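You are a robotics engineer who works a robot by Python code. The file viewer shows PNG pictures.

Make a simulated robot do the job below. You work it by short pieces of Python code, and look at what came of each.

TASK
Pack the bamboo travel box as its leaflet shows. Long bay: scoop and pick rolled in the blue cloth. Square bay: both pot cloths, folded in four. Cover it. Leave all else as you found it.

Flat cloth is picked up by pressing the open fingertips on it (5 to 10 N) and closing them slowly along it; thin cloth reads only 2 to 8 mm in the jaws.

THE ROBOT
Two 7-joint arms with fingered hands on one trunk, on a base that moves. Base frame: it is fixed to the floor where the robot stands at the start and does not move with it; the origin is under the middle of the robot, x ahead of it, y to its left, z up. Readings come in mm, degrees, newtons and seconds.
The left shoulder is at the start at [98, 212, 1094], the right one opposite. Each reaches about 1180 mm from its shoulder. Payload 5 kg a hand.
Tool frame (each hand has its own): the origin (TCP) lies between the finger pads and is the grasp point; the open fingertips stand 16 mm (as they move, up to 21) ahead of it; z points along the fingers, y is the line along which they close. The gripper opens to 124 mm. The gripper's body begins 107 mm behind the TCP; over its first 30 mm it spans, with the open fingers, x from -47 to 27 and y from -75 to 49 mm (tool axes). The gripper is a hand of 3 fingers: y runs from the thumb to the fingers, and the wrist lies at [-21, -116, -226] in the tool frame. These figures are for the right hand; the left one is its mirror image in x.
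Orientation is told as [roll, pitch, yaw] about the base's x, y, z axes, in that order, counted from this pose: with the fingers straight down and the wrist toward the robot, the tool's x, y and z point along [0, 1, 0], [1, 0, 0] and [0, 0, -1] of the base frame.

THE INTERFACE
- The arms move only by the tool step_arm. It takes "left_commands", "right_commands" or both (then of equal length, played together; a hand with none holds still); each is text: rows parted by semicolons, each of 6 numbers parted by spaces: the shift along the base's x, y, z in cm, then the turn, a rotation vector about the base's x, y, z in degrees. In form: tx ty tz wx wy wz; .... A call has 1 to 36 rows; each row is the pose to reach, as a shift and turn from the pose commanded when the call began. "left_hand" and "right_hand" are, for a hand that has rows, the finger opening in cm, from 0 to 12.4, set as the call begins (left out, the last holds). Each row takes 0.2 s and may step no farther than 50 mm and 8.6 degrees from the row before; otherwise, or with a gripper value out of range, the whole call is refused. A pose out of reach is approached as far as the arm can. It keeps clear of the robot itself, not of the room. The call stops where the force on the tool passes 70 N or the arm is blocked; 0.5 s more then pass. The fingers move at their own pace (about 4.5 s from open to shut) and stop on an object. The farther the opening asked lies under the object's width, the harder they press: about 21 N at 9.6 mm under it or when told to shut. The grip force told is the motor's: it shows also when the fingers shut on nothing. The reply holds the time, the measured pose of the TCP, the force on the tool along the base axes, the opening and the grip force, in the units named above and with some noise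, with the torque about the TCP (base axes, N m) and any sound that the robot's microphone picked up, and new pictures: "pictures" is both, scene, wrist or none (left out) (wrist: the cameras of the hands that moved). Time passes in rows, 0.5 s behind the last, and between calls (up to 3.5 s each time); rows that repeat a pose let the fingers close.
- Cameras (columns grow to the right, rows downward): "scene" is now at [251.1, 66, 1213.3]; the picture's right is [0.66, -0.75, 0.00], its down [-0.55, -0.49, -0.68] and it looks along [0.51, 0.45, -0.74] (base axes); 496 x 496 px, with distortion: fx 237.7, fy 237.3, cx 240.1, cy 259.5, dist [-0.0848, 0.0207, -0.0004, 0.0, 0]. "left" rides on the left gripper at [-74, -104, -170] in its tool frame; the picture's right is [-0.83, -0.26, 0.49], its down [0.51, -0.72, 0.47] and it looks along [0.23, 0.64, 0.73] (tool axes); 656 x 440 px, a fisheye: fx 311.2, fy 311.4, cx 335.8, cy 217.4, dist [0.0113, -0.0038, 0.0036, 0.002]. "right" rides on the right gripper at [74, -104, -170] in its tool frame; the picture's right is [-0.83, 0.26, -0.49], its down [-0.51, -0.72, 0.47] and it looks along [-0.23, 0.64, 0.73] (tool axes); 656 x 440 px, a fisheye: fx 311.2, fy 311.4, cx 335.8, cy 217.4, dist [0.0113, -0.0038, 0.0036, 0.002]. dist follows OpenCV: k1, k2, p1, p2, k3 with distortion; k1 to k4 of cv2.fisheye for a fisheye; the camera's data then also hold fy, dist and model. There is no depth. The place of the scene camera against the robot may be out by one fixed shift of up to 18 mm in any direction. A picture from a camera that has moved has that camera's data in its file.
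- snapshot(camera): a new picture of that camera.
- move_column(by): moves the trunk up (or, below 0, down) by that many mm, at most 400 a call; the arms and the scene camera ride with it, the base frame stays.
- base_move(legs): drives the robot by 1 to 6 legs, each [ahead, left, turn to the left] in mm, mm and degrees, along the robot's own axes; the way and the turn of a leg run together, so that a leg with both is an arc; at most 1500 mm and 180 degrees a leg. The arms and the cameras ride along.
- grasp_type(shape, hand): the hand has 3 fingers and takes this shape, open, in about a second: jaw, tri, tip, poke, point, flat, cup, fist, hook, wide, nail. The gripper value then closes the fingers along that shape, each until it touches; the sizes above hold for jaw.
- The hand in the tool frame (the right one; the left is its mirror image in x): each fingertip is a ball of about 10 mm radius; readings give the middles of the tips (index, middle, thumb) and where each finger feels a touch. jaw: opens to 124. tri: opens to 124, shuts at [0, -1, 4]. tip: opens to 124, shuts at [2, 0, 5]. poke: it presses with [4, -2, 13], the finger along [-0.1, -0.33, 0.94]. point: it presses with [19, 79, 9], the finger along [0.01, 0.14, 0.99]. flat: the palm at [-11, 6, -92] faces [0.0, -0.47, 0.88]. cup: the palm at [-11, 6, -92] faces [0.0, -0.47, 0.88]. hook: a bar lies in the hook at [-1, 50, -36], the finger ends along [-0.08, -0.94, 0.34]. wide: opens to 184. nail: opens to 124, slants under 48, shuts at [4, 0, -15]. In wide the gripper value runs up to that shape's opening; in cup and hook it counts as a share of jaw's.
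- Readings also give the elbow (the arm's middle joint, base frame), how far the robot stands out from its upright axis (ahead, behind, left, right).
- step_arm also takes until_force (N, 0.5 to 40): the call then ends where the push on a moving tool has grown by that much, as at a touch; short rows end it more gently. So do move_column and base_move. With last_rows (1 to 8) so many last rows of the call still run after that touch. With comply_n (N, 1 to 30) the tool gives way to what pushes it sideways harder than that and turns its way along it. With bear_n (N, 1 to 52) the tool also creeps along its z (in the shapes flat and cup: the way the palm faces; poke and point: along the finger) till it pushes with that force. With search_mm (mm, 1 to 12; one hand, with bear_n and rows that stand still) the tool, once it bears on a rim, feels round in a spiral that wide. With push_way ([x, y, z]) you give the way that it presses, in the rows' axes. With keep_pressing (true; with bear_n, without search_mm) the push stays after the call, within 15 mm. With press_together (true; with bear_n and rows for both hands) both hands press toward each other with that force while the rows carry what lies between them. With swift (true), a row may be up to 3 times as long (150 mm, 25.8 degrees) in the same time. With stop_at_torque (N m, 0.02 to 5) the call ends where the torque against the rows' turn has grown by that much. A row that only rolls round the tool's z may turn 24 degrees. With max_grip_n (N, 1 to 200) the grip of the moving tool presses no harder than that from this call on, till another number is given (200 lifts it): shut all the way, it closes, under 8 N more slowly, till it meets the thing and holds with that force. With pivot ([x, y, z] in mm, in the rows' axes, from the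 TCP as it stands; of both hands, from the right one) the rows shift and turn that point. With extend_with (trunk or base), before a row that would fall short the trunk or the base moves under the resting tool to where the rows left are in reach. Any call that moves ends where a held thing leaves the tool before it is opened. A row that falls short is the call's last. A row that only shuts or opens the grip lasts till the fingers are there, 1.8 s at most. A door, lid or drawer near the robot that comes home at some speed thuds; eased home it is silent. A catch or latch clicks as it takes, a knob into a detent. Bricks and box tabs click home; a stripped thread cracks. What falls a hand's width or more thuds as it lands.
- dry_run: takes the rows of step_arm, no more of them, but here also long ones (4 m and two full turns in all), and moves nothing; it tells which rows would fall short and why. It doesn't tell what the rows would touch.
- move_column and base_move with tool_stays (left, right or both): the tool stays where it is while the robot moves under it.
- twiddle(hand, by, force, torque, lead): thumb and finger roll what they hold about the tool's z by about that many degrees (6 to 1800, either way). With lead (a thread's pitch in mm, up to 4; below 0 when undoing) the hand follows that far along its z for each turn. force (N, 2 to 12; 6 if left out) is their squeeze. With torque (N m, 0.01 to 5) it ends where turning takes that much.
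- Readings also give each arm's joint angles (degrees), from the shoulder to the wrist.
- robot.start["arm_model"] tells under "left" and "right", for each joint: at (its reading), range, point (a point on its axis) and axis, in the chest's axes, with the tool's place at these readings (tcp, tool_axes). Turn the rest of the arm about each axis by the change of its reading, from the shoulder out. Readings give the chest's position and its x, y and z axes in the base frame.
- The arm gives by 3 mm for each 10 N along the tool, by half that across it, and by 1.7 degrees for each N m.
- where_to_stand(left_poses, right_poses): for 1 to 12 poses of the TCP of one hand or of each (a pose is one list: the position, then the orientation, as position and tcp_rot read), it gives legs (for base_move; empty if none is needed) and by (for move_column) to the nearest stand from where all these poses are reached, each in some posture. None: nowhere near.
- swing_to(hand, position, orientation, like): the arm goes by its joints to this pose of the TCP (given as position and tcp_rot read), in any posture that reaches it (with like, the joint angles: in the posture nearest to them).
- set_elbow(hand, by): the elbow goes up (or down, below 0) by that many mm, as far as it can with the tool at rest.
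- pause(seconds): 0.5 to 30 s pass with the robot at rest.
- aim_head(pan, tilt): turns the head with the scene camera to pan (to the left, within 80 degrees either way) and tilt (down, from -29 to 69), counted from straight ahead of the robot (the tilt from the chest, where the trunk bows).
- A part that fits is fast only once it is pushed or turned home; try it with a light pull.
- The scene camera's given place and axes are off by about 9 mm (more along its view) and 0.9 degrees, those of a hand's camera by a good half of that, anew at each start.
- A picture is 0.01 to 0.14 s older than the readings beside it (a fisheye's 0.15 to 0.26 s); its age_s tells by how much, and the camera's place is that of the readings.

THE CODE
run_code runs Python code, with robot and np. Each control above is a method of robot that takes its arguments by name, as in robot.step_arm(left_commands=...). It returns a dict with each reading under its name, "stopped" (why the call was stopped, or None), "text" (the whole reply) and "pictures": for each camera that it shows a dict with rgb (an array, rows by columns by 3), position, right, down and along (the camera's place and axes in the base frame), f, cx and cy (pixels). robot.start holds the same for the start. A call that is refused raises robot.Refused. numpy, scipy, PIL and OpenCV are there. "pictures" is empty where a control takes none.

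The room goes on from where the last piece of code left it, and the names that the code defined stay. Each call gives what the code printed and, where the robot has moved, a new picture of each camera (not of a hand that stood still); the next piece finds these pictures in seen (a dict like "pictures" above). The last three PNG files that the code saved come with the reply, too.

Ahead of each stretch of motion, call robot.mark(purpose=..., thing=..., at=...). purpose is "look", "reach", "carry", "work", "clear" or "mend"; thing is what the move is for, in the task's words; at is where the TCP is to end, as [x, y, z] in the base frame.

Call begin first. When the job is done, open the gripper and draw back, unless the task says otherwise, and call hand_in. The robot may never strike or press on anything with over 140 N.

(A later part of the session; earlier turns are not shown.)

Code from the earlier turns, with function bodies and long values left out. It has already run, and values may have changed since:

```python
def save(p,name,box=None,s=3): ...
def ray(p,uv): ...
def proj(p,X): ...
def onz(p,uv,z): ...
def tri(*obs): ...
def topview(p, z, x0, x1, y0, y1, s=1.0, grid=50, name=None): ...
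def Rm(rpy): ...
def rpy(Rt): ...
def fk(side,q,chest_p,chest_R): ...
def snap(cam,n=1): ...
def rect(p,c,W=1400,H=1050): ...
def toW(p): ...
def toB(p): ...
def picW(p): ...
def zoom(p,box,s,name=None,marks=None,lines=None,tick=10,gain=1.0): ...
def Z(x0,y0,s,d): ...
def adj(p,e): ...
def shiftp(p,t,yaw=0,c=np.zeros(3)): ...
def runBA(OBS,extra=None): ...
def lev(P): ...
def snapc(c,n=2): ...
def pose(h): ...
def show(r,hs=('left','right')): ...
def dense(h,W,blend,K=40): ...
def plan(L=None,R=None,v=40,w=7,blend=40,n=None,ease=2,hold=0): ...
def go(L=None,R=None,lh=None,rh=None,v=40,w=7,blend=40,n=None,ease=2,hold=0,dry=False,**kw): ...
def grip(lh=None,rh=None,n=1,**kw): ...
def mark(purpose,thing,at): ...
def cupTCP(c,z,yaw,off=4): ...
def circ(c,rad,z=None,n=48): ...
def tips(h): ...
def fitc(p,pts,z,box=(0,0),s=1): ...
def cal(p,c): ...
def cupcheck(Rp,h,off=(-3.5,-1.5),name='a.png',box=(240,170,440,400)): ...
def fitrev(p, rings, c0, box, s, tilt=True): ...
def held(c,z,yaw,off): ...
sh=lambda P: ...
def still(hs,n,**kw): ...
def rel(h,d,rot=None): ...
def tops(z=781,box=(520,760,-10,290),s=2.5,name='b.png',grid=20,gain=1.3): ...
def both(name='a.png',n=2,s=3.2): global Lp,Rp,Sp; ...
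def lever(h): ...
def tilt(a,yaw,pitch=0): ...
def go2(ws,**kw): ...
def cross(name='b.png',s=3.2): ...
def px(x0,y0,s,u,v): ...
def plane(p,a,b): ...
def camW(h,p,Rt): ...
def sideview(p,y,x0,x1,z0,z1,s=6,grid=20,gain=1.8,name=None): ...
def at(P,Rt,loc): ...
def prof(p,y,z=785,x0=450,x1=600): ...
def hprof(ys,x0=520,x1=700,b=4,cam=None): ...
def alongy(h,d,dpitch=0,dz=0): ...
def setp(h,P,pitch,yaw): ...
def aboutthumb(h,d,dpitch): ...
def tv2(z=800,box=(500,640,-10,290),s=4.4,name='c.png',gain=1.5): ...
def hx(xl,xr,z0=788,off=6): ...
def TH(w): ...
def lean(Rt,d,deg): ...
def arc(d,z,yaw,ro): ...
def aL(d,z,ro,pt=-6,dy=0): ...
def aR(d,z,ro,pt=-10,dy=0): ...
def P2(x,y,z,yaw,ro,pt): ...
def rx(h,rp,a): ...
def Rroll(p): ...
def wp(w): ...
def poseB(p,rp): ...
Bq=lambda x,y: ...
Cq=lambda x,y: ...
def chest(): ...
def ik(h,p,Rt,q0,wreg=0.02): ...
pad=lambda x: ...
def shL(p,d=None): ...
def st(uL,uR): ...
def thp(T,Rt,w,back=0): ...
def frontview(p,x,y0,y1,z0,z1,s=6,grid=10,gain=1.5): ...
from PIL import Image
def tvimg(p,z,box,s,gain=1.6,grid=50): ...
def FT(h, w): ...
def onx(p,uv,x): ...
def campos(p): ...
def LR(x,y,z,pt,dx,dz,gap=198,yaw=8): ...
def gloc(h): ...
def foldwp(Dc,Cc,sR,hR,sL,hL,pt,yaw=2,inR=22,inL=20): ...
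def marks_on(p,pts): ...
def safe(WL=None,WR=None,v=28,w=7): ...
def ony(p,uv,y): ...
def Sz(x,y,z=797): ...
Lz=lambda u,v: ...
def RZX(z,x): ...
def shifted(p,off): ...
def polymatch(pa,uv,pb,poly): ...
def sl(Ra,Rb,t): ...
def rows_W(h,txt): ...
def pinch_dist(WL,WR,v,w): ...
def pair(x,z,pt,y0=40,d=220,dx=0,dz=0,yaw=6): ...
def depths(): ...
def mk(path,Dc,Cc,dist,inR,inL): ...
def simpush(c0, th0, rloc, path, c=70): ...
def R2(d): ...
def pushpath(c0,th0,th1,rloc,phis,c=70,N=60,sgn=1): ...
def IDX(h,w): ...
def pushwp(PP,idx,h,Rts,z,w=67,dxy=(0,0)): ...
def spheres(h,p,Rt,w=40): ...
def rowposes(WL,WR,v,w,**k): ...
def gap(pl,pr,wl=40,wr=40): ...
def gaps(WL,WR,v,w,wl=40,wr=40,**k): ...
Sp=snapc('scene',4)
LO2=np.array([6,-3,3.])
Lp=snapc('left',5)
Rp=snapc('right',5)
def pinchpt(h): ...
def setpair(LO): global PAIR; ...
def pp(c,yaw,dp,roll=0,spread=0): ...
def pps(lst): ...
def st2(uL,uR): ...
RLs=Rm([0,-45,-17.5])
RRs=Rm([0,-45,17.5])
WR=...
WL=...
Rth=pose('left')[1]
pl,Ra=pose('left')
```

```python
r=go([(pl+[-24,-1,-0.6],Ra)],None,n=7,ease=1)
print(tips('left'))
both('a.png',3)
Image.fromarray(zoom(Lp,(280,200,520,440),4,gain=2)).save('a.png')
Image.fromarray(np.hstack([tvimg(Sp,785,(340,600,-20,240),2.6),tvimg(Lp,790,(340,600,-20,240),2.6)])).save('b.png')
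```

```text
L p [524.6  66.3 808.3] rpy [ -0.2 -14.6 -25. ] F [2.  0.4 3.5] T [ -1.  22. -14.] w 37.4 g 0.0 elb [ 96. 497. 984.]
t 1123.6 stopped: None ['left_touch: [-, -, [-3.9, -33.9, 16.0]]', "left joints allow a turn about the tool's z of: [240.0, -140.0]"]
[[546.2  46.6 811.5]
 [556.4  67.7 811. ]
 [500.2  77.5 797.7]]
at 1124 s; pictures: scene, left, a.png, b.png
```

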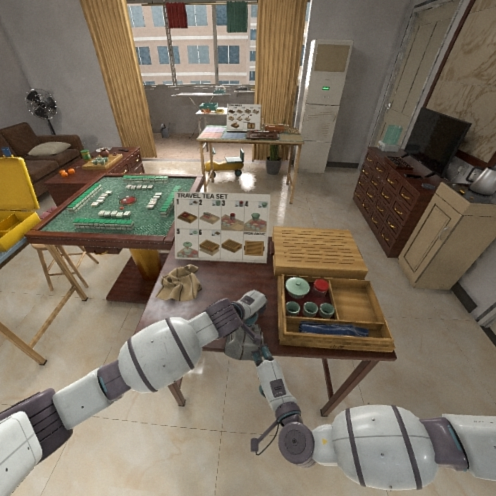

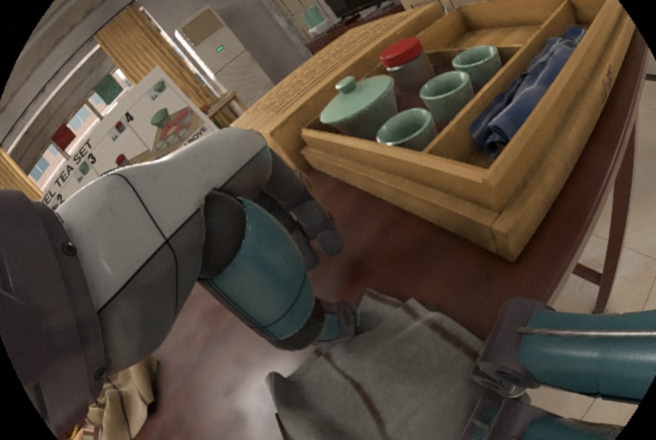

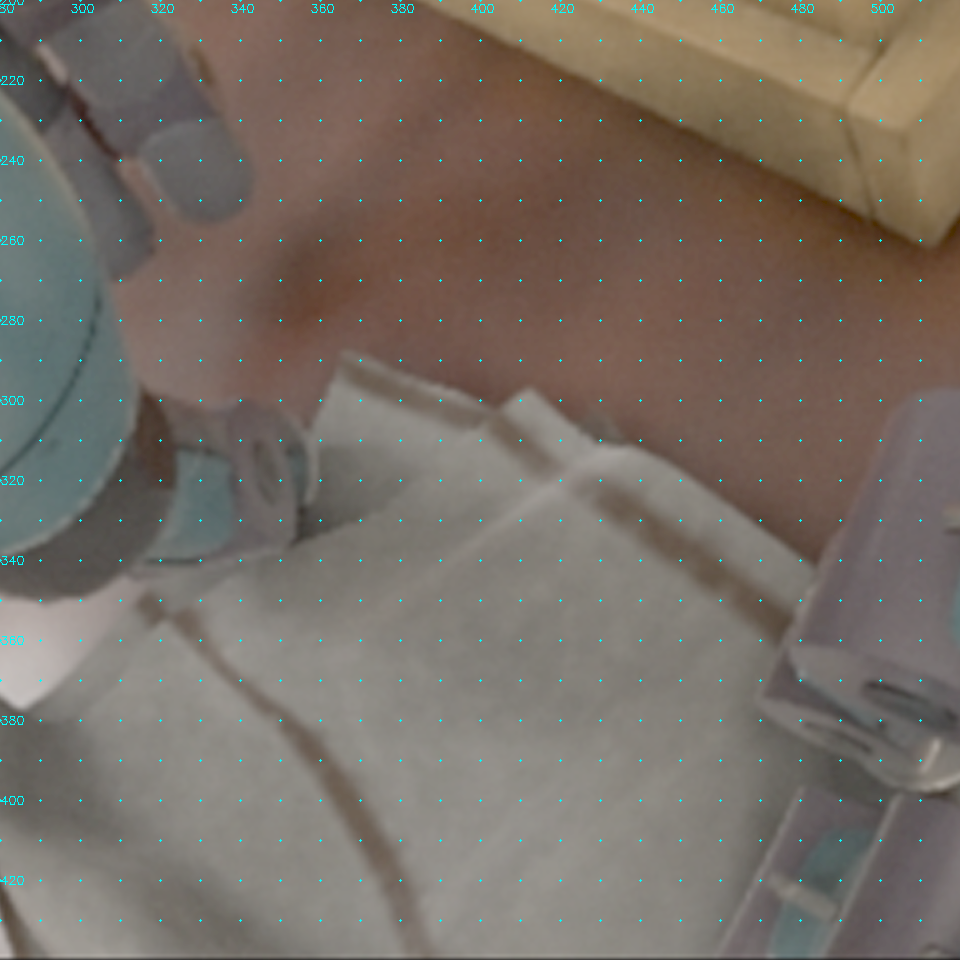

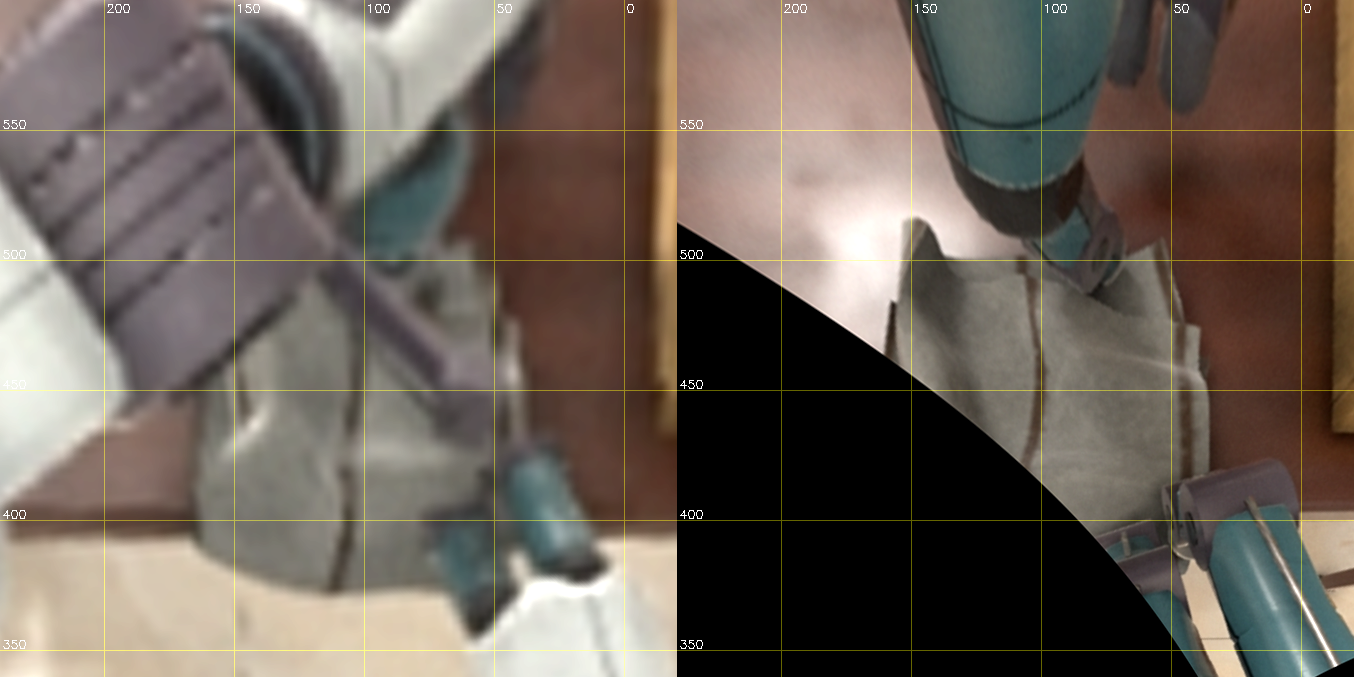

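```python
RRs=Rm([0,-55,17.5])
WR=[thp([351,50,764],Rm([0,-49,17.5]),36),thp([366,53,764],RRs,42),thp([383,56,764],RRs,42),thp([384,56,772],RRs,42)]
print(gaps(None,WR,8,6,37,42))
mark('mend','grey pot cloth',WR[-1][0])
r=go(None,WR,rh=42,n=7,ease=1,blend=5)
pl,Ra=pose('left')
r=go([(pl+[-13,-1,-0.3],Ra)],None,n=5,ease=1)
print(tips('left'))
both('a.png',3)
Image.fromarray(np.hstack([zoom(Lp,(260,240,520,440),3.4,gain=2),zoom(Rp,(190,170,390,370),3.4,gain=2)])).save('a.png')
Image.fromarray(np.hstack([tvimg(Sp,785,(340,600,-20,240),2.6),tvimg(Lp,790,(340,600,-20,240),2.6)])).save('b.png')
```

```text
[(41, 0, 6), (38, 0, 6), (36, 0, 6), (35, 0, 6), (34, 0, 6), (32, 0, 6), (29, 0, 6), (24, 0, 6), (22, 0, 6)]
R p [398.1  60.2 800.3] rpy [  0.  -54.8  17.7] F [ 1.3 -0.9 -1.2] T [  7. -13.  27.] w 41.1 g 0.0 elb [ 129. -417. 1059.]
t 1125.4 stopped: None ['left_touch: [-, -, [-5.1, -33.8, 16.2]]', "right joints allow a turn about the tool's z of: [160.0, -290.0]"]
L p [512.   65.2 807.8] rpy [ -0.2 -14.6 -25.1] F [1.9 0.  3.1] T [ -2.  19. -12.] w 38.9 g 0.1 elb [ 88. 499. 980.]
t 1127.0 stopped: None ['left_touch: [-, -, [-4.8, -33.1, 16.0]]', "left joints allow a turn about the tool's z of: [250.0, -140.0]"]
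[[533.6  45.4 811. ]
 [543.9  66.4 810.5]
 [487.5  76.3 797.3]]
at 1127 s; pictures: scene, right, left, a.png, b.png
```

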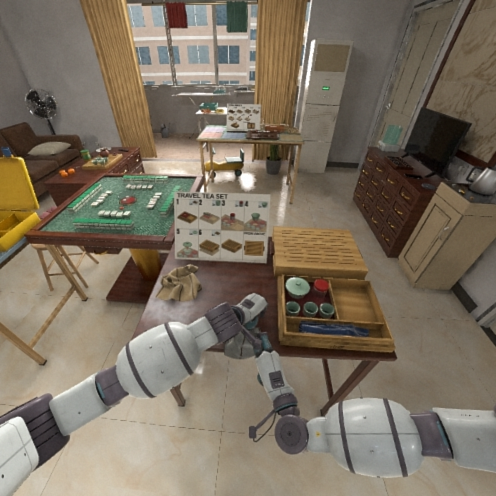

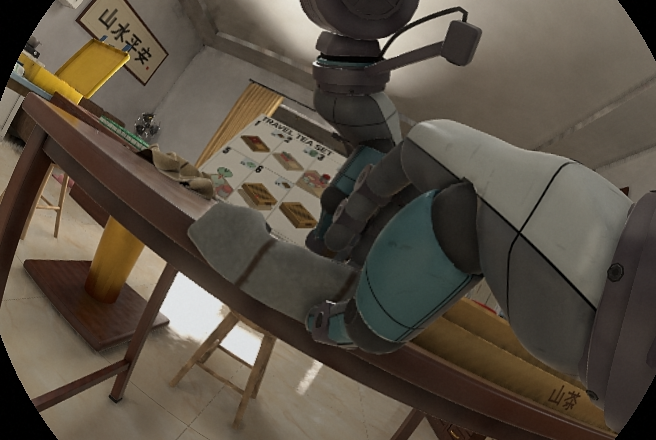

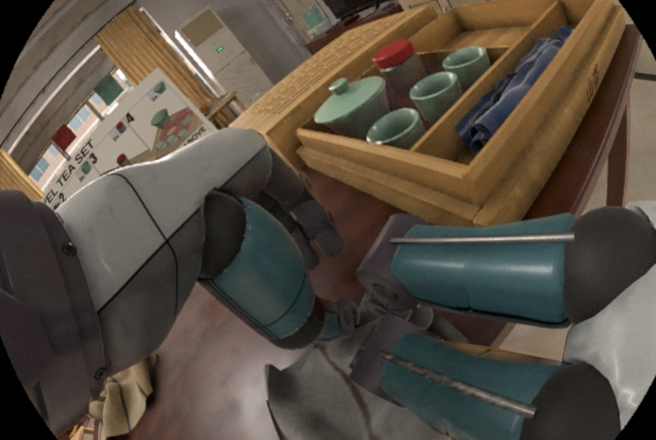

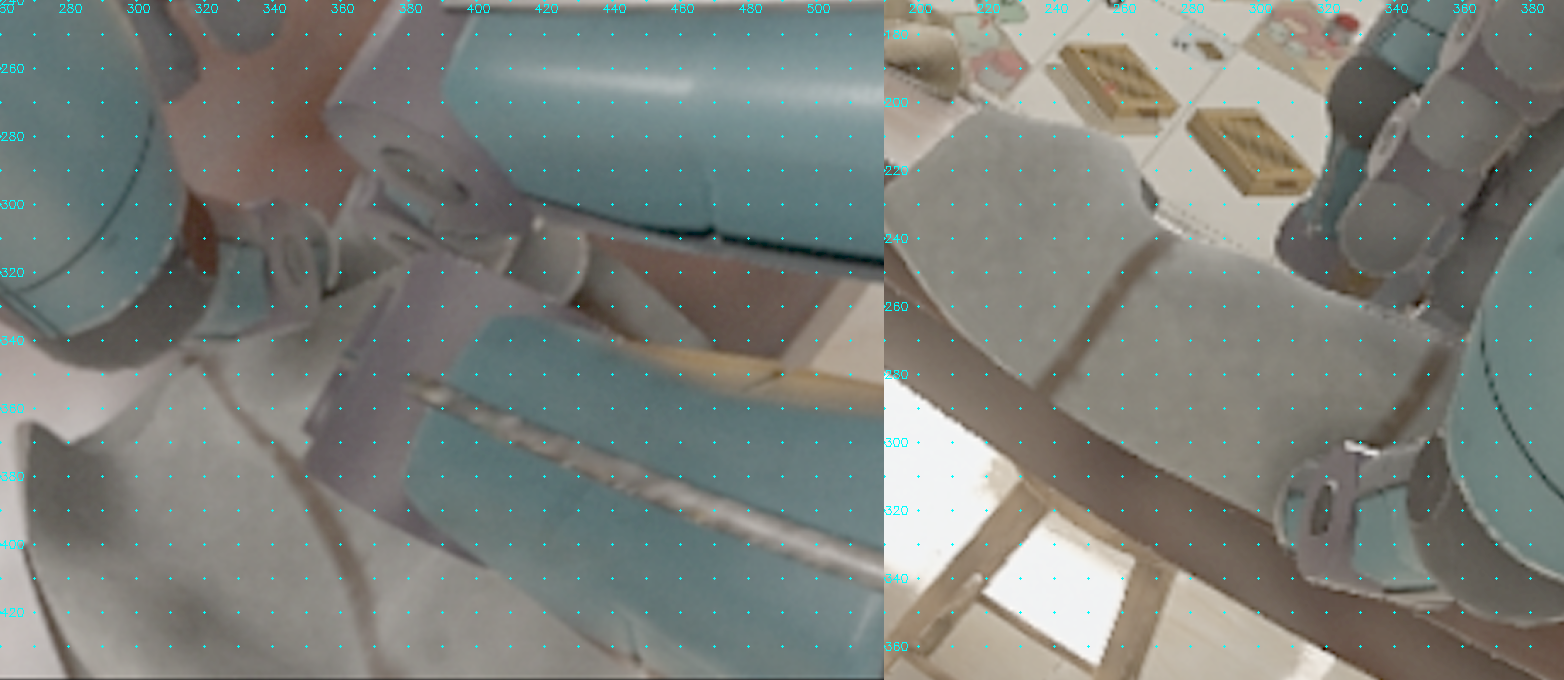

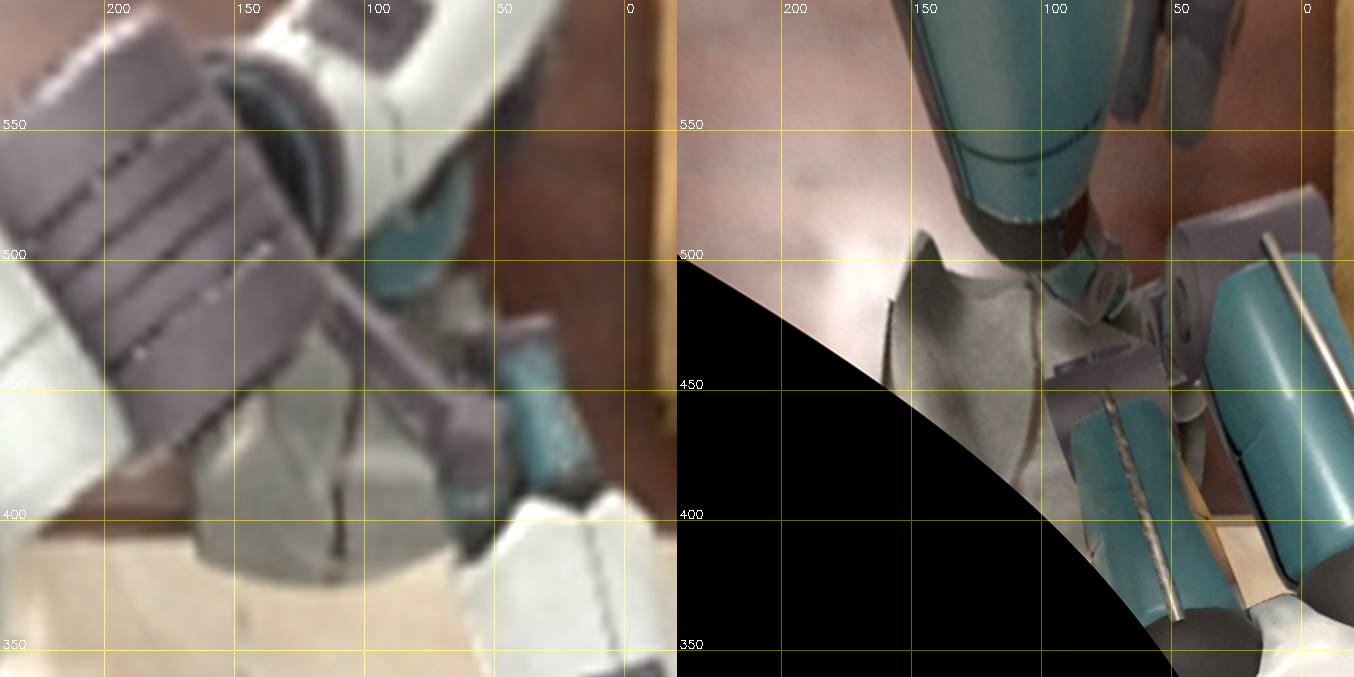

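```python
RRs=Rm([0,-50,17.5])
WR=[thp([383,56,768],Rm([0,-53,17.5]),32),thp([382,56,766],RRs,23),thp([376,55,771],RRs,12),thp([374,54,779],RRs,2)]
print(gaps(None,WR,8,6,37,20,n=9,ease=1))
mark('reach','grey pot cloth',WR[-1][0])
r=go(None,WR,rh=0,n=9,ease=1,blend=3,hold=2,max_grip_n=16)
print(tips('right'))
both('a.png',3)
Image.fromarray(np.hstack([zoom(Lp,(260,240,520,440),3.4,gain=2),zoom(Rp,(190,170,390,370),3.4,gain=2)])).save('a.png')
Image.fromarray(np.hstack([tvimg(Sp,785,(340,600,-20,240),2.6),tvimg(Lp,790,(340,600,-20,240),2.6)])).save('b.png')
```

```text
[(22, 0, 6), (25, 0, 6), (27, 0, 6), (29, 0, 6), (30, 0, 6), (30, 0, 6), (29, 0, 6), (28, 0, 6), (27, 0, 6)]
R p [378.1  55.8 790.8] rpy [  0.2 -50.   17.2] F [ 2.1 -0.3  1.4] T [  8. -12.  29.] w 0.0 g 16.4 elb [ 122. -425. 1063.]
t 1129.4 stopped: None ['left_touch: [-, -, [-4.9, -34.4, 17.3]]', "right joints allow a turn about the tool's z of: [160.0, -290.0]"]
[[386.7  66.8 795. ]
 [393.6  43.6 796.4]
 [373.9  55.2 778.4]]
at 1129 s; pictures: scene, right, a.png, b.png
```

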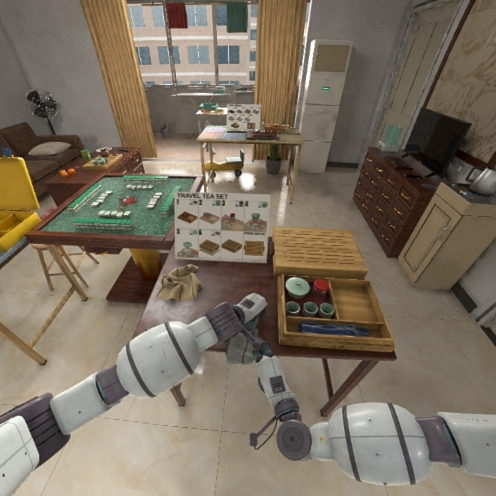

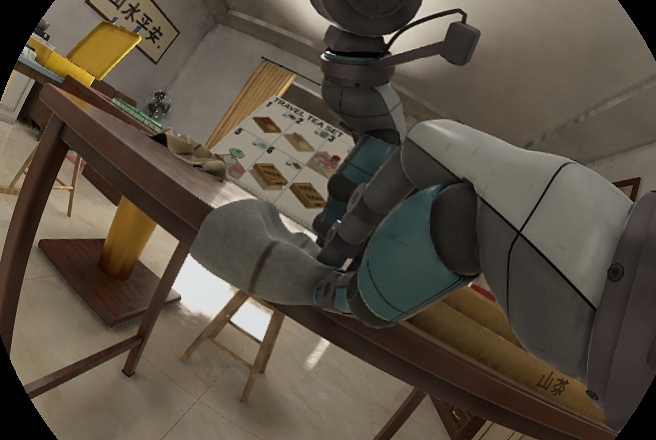

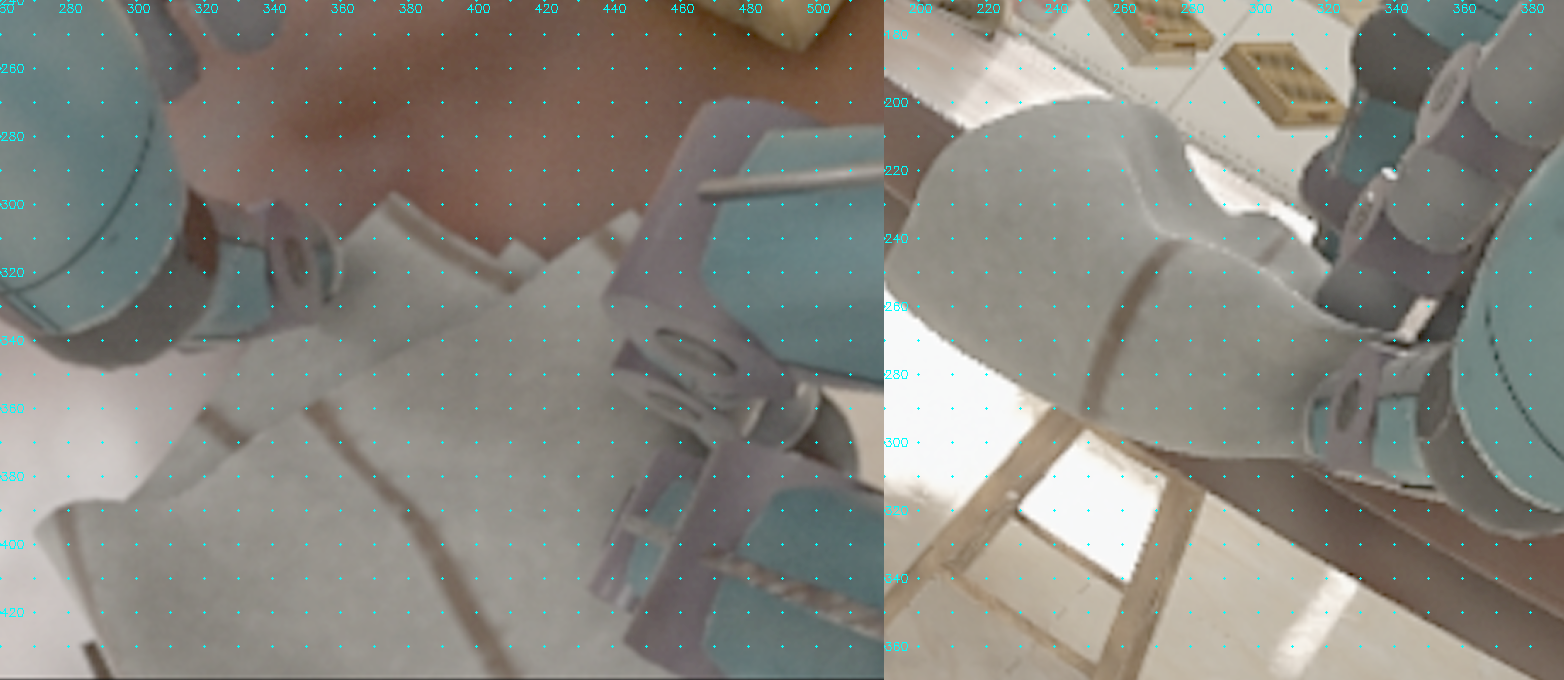

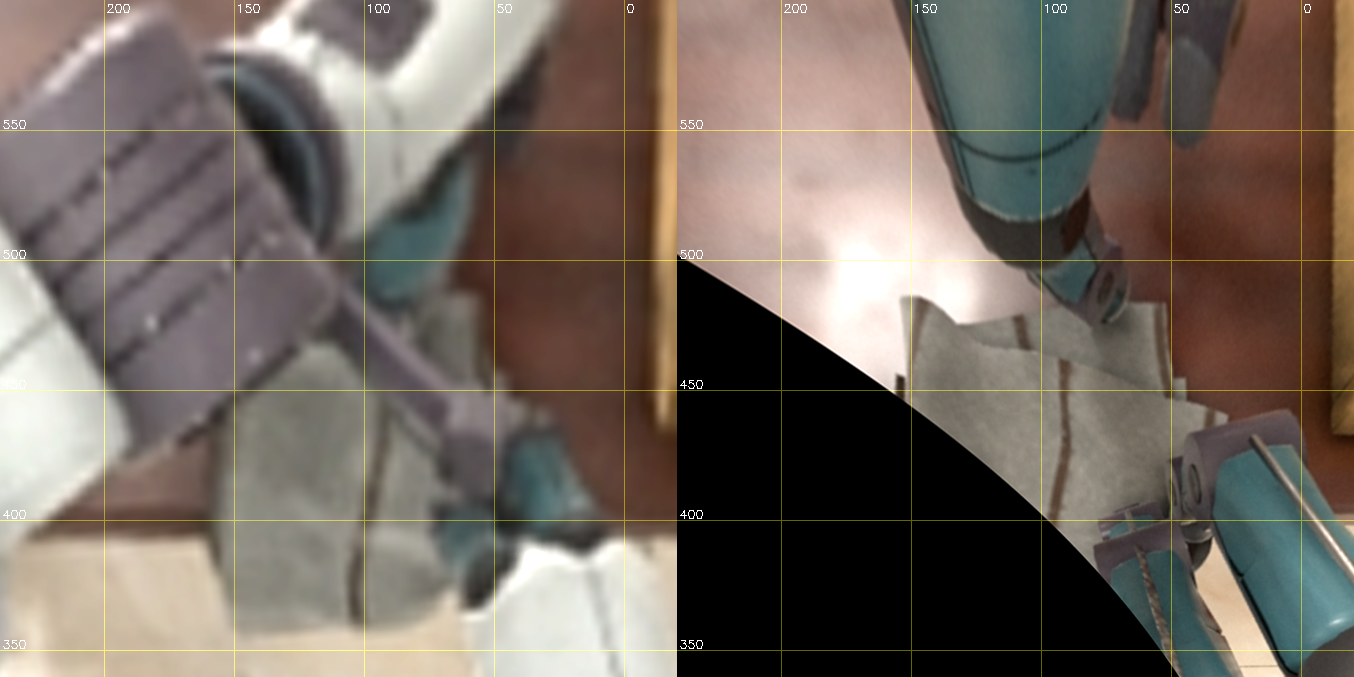

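```python
for k,(b,x_) in dict(bot=((210,273),372),bot2=((250,294),372),left=((189,252),365),top=((248,199),395),top2=((222,205),392),stt=((274,242),385)).items():
    print(k,onx(Rp,b,x_).round(),onx(Rp,b,x_+15).round())
RLs=Rm([0,-48,-24])
print(gap(thp(np.array([372,136,786])+LO2,RLs,0),pose('right'),0,0))
```

```text
bot [372. 135. 742.] [387. 140. 737.]
bot2 [372. 102. 747.] [387. 104. 742.]
left [365. 154. 748.] [380. 161. 743.]
top [395. 145. 801.] [410. 151. 800.]
top2 [392. 161. 786.] [407. 167. 784.]
stt [385. 108. 785.] [400. 111. 783.]
(27, 0, 0)
at 1129 s; pictures: none, as the robot has not moved
```

```python
RLp=Rm([0,-68,-24]); pl,Ra=pose('left')
WL=[(pl+[2,2,22],Ra),thp([465,120,850],Rm([0,-20,-25]),50),thp([370,165,835],Rm([0,-42,-25]),66),thp([325,168,775],Rm([0,-60,-24]),76),thp(np.array([332,155,728])+LO2,RLp,76)]
print(gaps(WL,None,25,6,76,2))
if safe(WL,None,25,6):
    mark('reach','grey pot cloth',WL[-1][0])
    r=go(WL,None,lh=76,v=25,w=6,blend=25)
    print(tips('left'))
    both('a.png',3)
    Image.fromarray(np.hstack([zoom(Lp,(290,170,490,370),3.8,gain=2),zoom(Rp,(170,170,370,370),3.8,gain=2)])).save('a.png')
    Image.fromarray(tvimg(Sp,788,(320,560,-20,220),3.3)).save('b.png')
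```

```text
[(34, 0, 6), (52, 0, 6), (62, 13, 8), (67, 13, 8), (68, 12, 8), (66, 12, 8), (69, 12, 8), (75, 12, 8), (71, 9, 8), (61, 9, 7), (56, 9, 7), (49, 9, 8), (43, 9, 8), (42, 9, 8)]
L p [351.4 146.3 777. ] rpy [  0.8 -68.4 -24.6] F [1.5 0.7 1.5] T [ 13.  21. -35.] w 74.0 g 0.0 elb [-278.  296.  925.]
t 1132.7 stopped: None ["left joints allow a turn about the tool's z of: [160.0, 0.0]"]
[[368.5 129.5 819.6]
 [377.7 151.1 820.3]
 [339.  152.7 730.1]]
at 1133 s; pictures: scene, left, a.png, b.png
```

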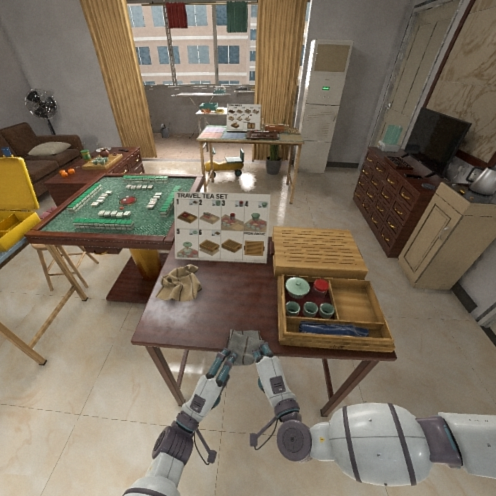

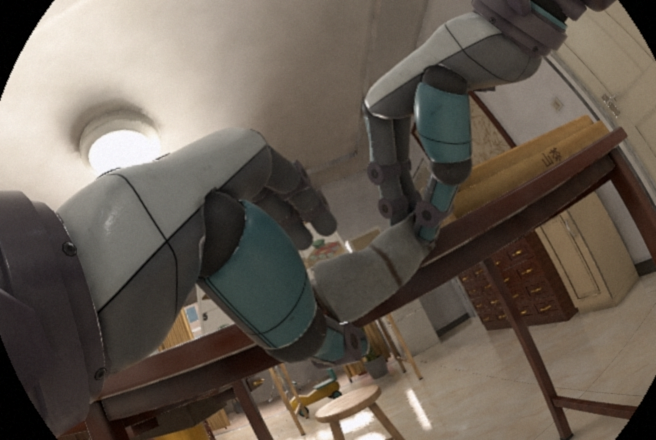

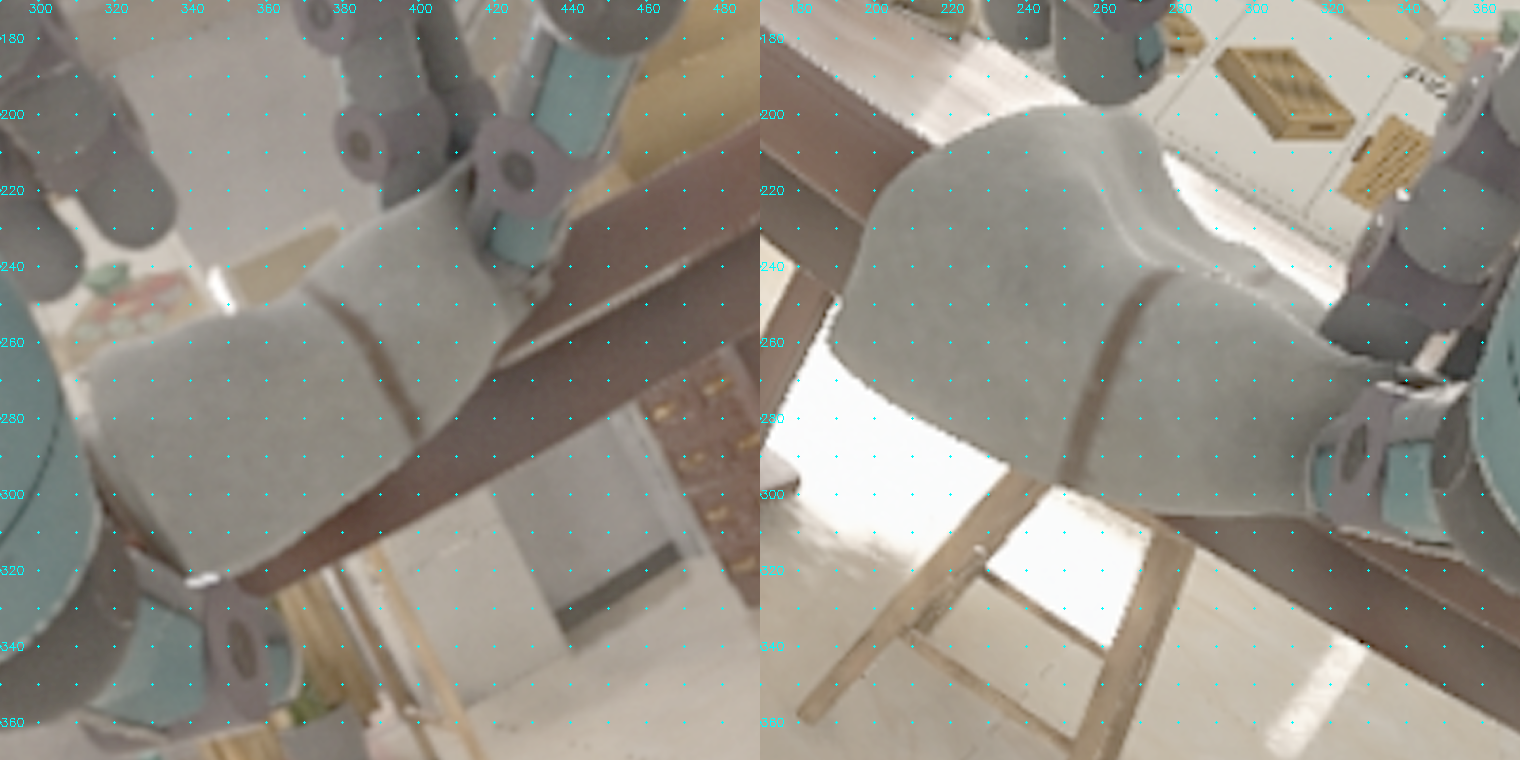

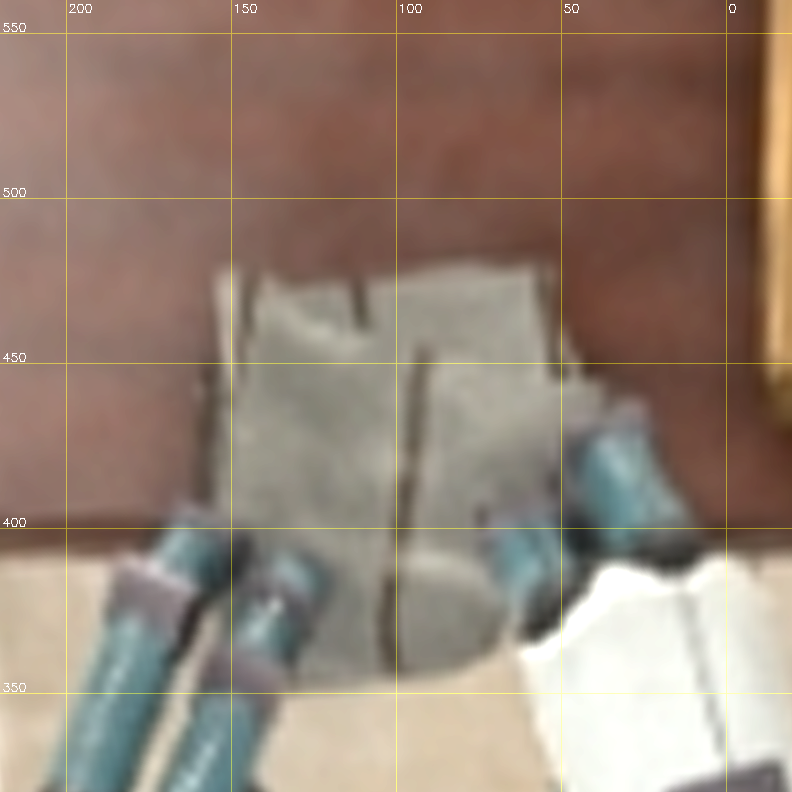

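```python
print('corner',st2((340,321),(188,258)),'stripe low',st2((400,286),(252,297)),'stripe top',st2((372,246),(275,243)))
Ls=shifted(Lp,-LO2)
for x_ in (360,370,380): print(x_,onx(Ls,(340,321),x_).round(),onx(Rp,(188,258),x_).round(),onx(Ls,(360,316),x_).round(),onx(Rp,(210,277),x_).round(),'top',onx(Ls,(340,254),x_).round(),onx(Rp,(250,198),x_+20).round())
```

```text
corner (array([353.7, 147.8, 748.8]), array([0.6, 0.6])) stripe low (array([360.3,  98.2, 751.2]), array([1.9, 1.9])) stripe top (array([364.7, 102.8, 788.2]), array([0.1, 0.1]))
360 [360. 148. 749.] [360. 150. 746.] [360. 134. 747.] [360. 129. 744.] top [360. 127. 792.] [380. 139. 803.]
370 [370. 148. 750.] [370. 155. 742.] [370. 133. 747.] [370. 132. 741.] top [370. 126. 794.] [390. 142. 803.]
380 [380. 147. 750.] [380. 159. 739.] [380. 132. 747.] [380. 136. 737.] top [380. 125. 797.] [400. 146. 802.]
at 1133 s; pictures: none, as the robot has not moved
```

```python
RL5=Rm([0,-58,-23])
WL=[thp(np.array([352,143,727])+LO2,RLp,74),thp(np.array([375,134,728])+LO2,RLp,74)]
print(gaps(WL,None,14,6,76,2)[-1])
mark('reach','grey pot cloth',thp(np.array([358,134,783])+LO2,RL5,2)[0])
r=go(WL,None,v=14,ease=1,blend=8)
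WL=[thp(np.array([372,134,744])+LO2,Rm([0,-66,-24]),64),thp(np.array([364,134,762])+LO2,Rm([0,-62,-23]),52),thp(np.array([358,134,776])+LO2,RL5,42)]
print(gaps(WL,None,14,6,50,2))
r=go(WL,None,lh=42,n=7,ease=1,blend=8)
print(tips('left'))
both('a.png',3)
Image.fromarray(np.hstack([zoom(Lp,(290,170,490,370),3.8,gain=2),zoom(Rp,(170,170,370,370),3.8,gain=2)])).save('a.png')
Image.fromarray(tvimg(Sp,788,(320,560,-20,220),3.3)).save('b.png')
```

```text
(28, 9, 9)
L p [394.  125.3 776.3] rpy [  0.  -67.9 -24. ] F [1.5 0.8 1.5] T [ 12.  21. -35.] w 74.0 g 0.1 elb [-238.  302.  911.]
t 1134.3 stopped: None ["left joints allow a turn about the tool's z of: [170.0, 0.0]"]
[(25, 9, 9), (27, 9, 9), (27, 9, 8), (23, 0, 0), (21, 0, 0)]
L p [377.  124.9 808.6] rpy [ -0.5 -57.9 -22.6] F [1.4 0.8 1.2] T [  8.  22. -33.] w 40.4 g 0.2 elb [-266.  352.  925.]
t 1136.3 stopped: None ["left joints allow a turn about the tool's z of: [80.0, -10.0]"]
[[392.7 110.1 832.3]
 [402.  131.6 831. ]
 [365.  129.8 779.1]]
at 1136 s; pictures: scene, left, a.png, b.png
```

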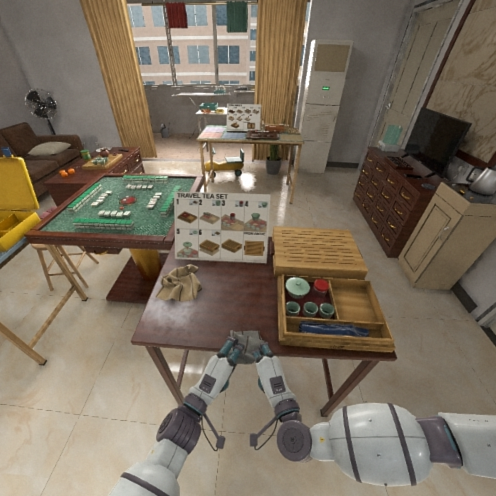

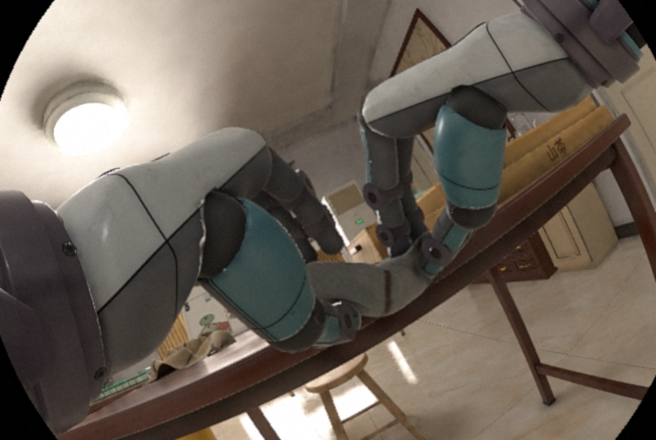

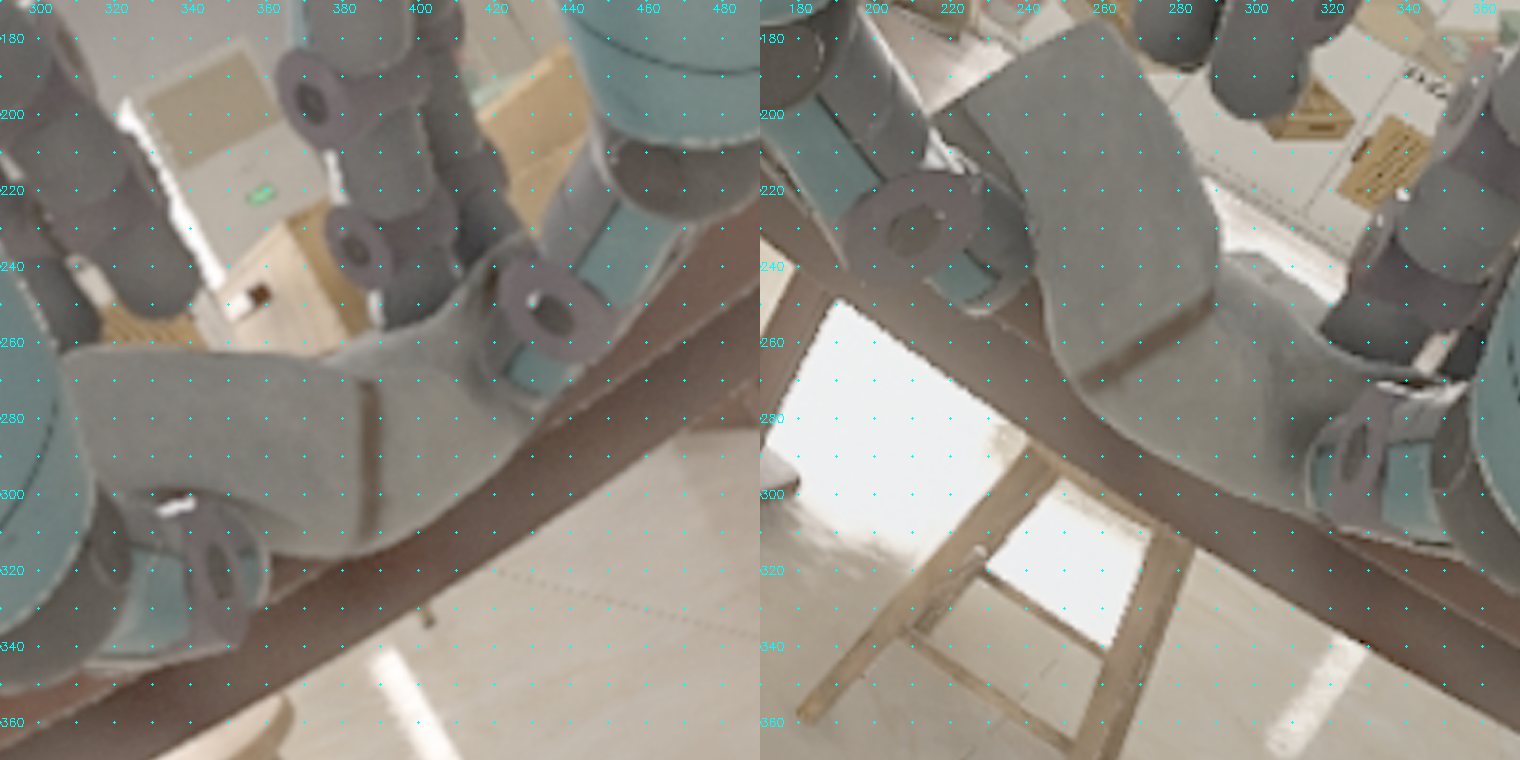

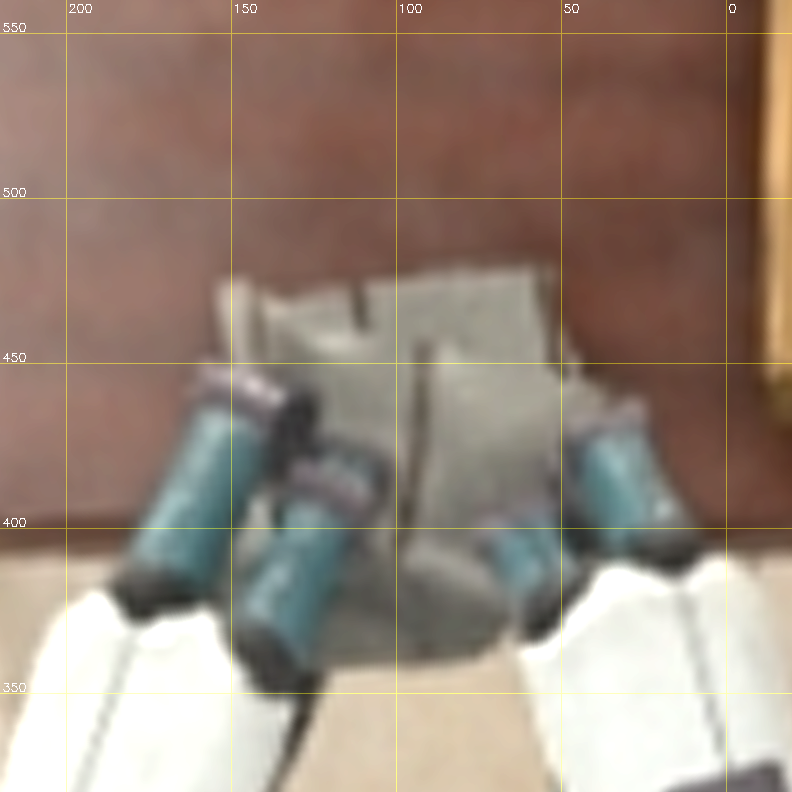

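```python
WL=[thp(np.array([357,134,779])+LO2,RL5,22),thp(np.array([356,134,782])+LO2,RL5,3)]
r=go(WL,None,lh=0,n=8,ease=1,blend=4,hold=1,max_grip_n=16)
print(tips('left'))
RR5=Rm([0,-68,18])
WR=[thp([373,55,777],Rm([0,-56,17.5]),14),thp([366,54,776],Rm([0,-63,18]),24),thp([354,53,777],RR5,24)]
print(gaps(None,WR,14,6,3,24))
mark('mend','grey pot cloth',WR[-1][0])
r=go(None,WR,rh=24,n=7,ease=1,blend=4)
print(tips('right'))
both('a.png',3)
Image.fromarray(np.hstack([zoom(Lp,(290,170,490,370),3.8,gain=2),zoom(Rp,(190,170,390,370),3.8,gain=2)])).save('a.png')
Image.fromarray(tvimg(Sp,788,(320,560,-20,220),3.3)).save('b.png')
```

```text
L p [365.  129.7 797.6] rpy [ -0.5 -57.9 -22.6] F [1.8 0.2 1.5] T [ 10.  25. -31.] w 0.0 g 16.0 elb [-276.  348.  928.]
t 1138.4 stopped: None ["left joints allow a turn about the tool's z of: [80.0, -10.0]"]
[[368.5 118.7 798.6]
 [379.  140.5 800. ]
 [362.  131.2 783. ]]
[(29, 0, 0), (27, 0, 0), (26, 0, 0), (28, 0, 0), (30, 0, 0), (32, 0, 0)]
R p [359.3  54.6 799.6] rpy [ -0.4 -68.   18.2] F [ 1.9 -1.4 -1.5] T [  8. -23.  42.] w 25.3 g 0.1 elb [ 108. -404. 1034.]
t 1140.6 stopped: None ["right joints allow a turn about the tool's z of: [140.0, -260.0]"]
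[[368.9  66.3 818.6]
 [377.2  43.8 818.8]
 [355.   53.4 776.8]]
at 1141 s; pictures: scene, right, left, a.png, b.png
```

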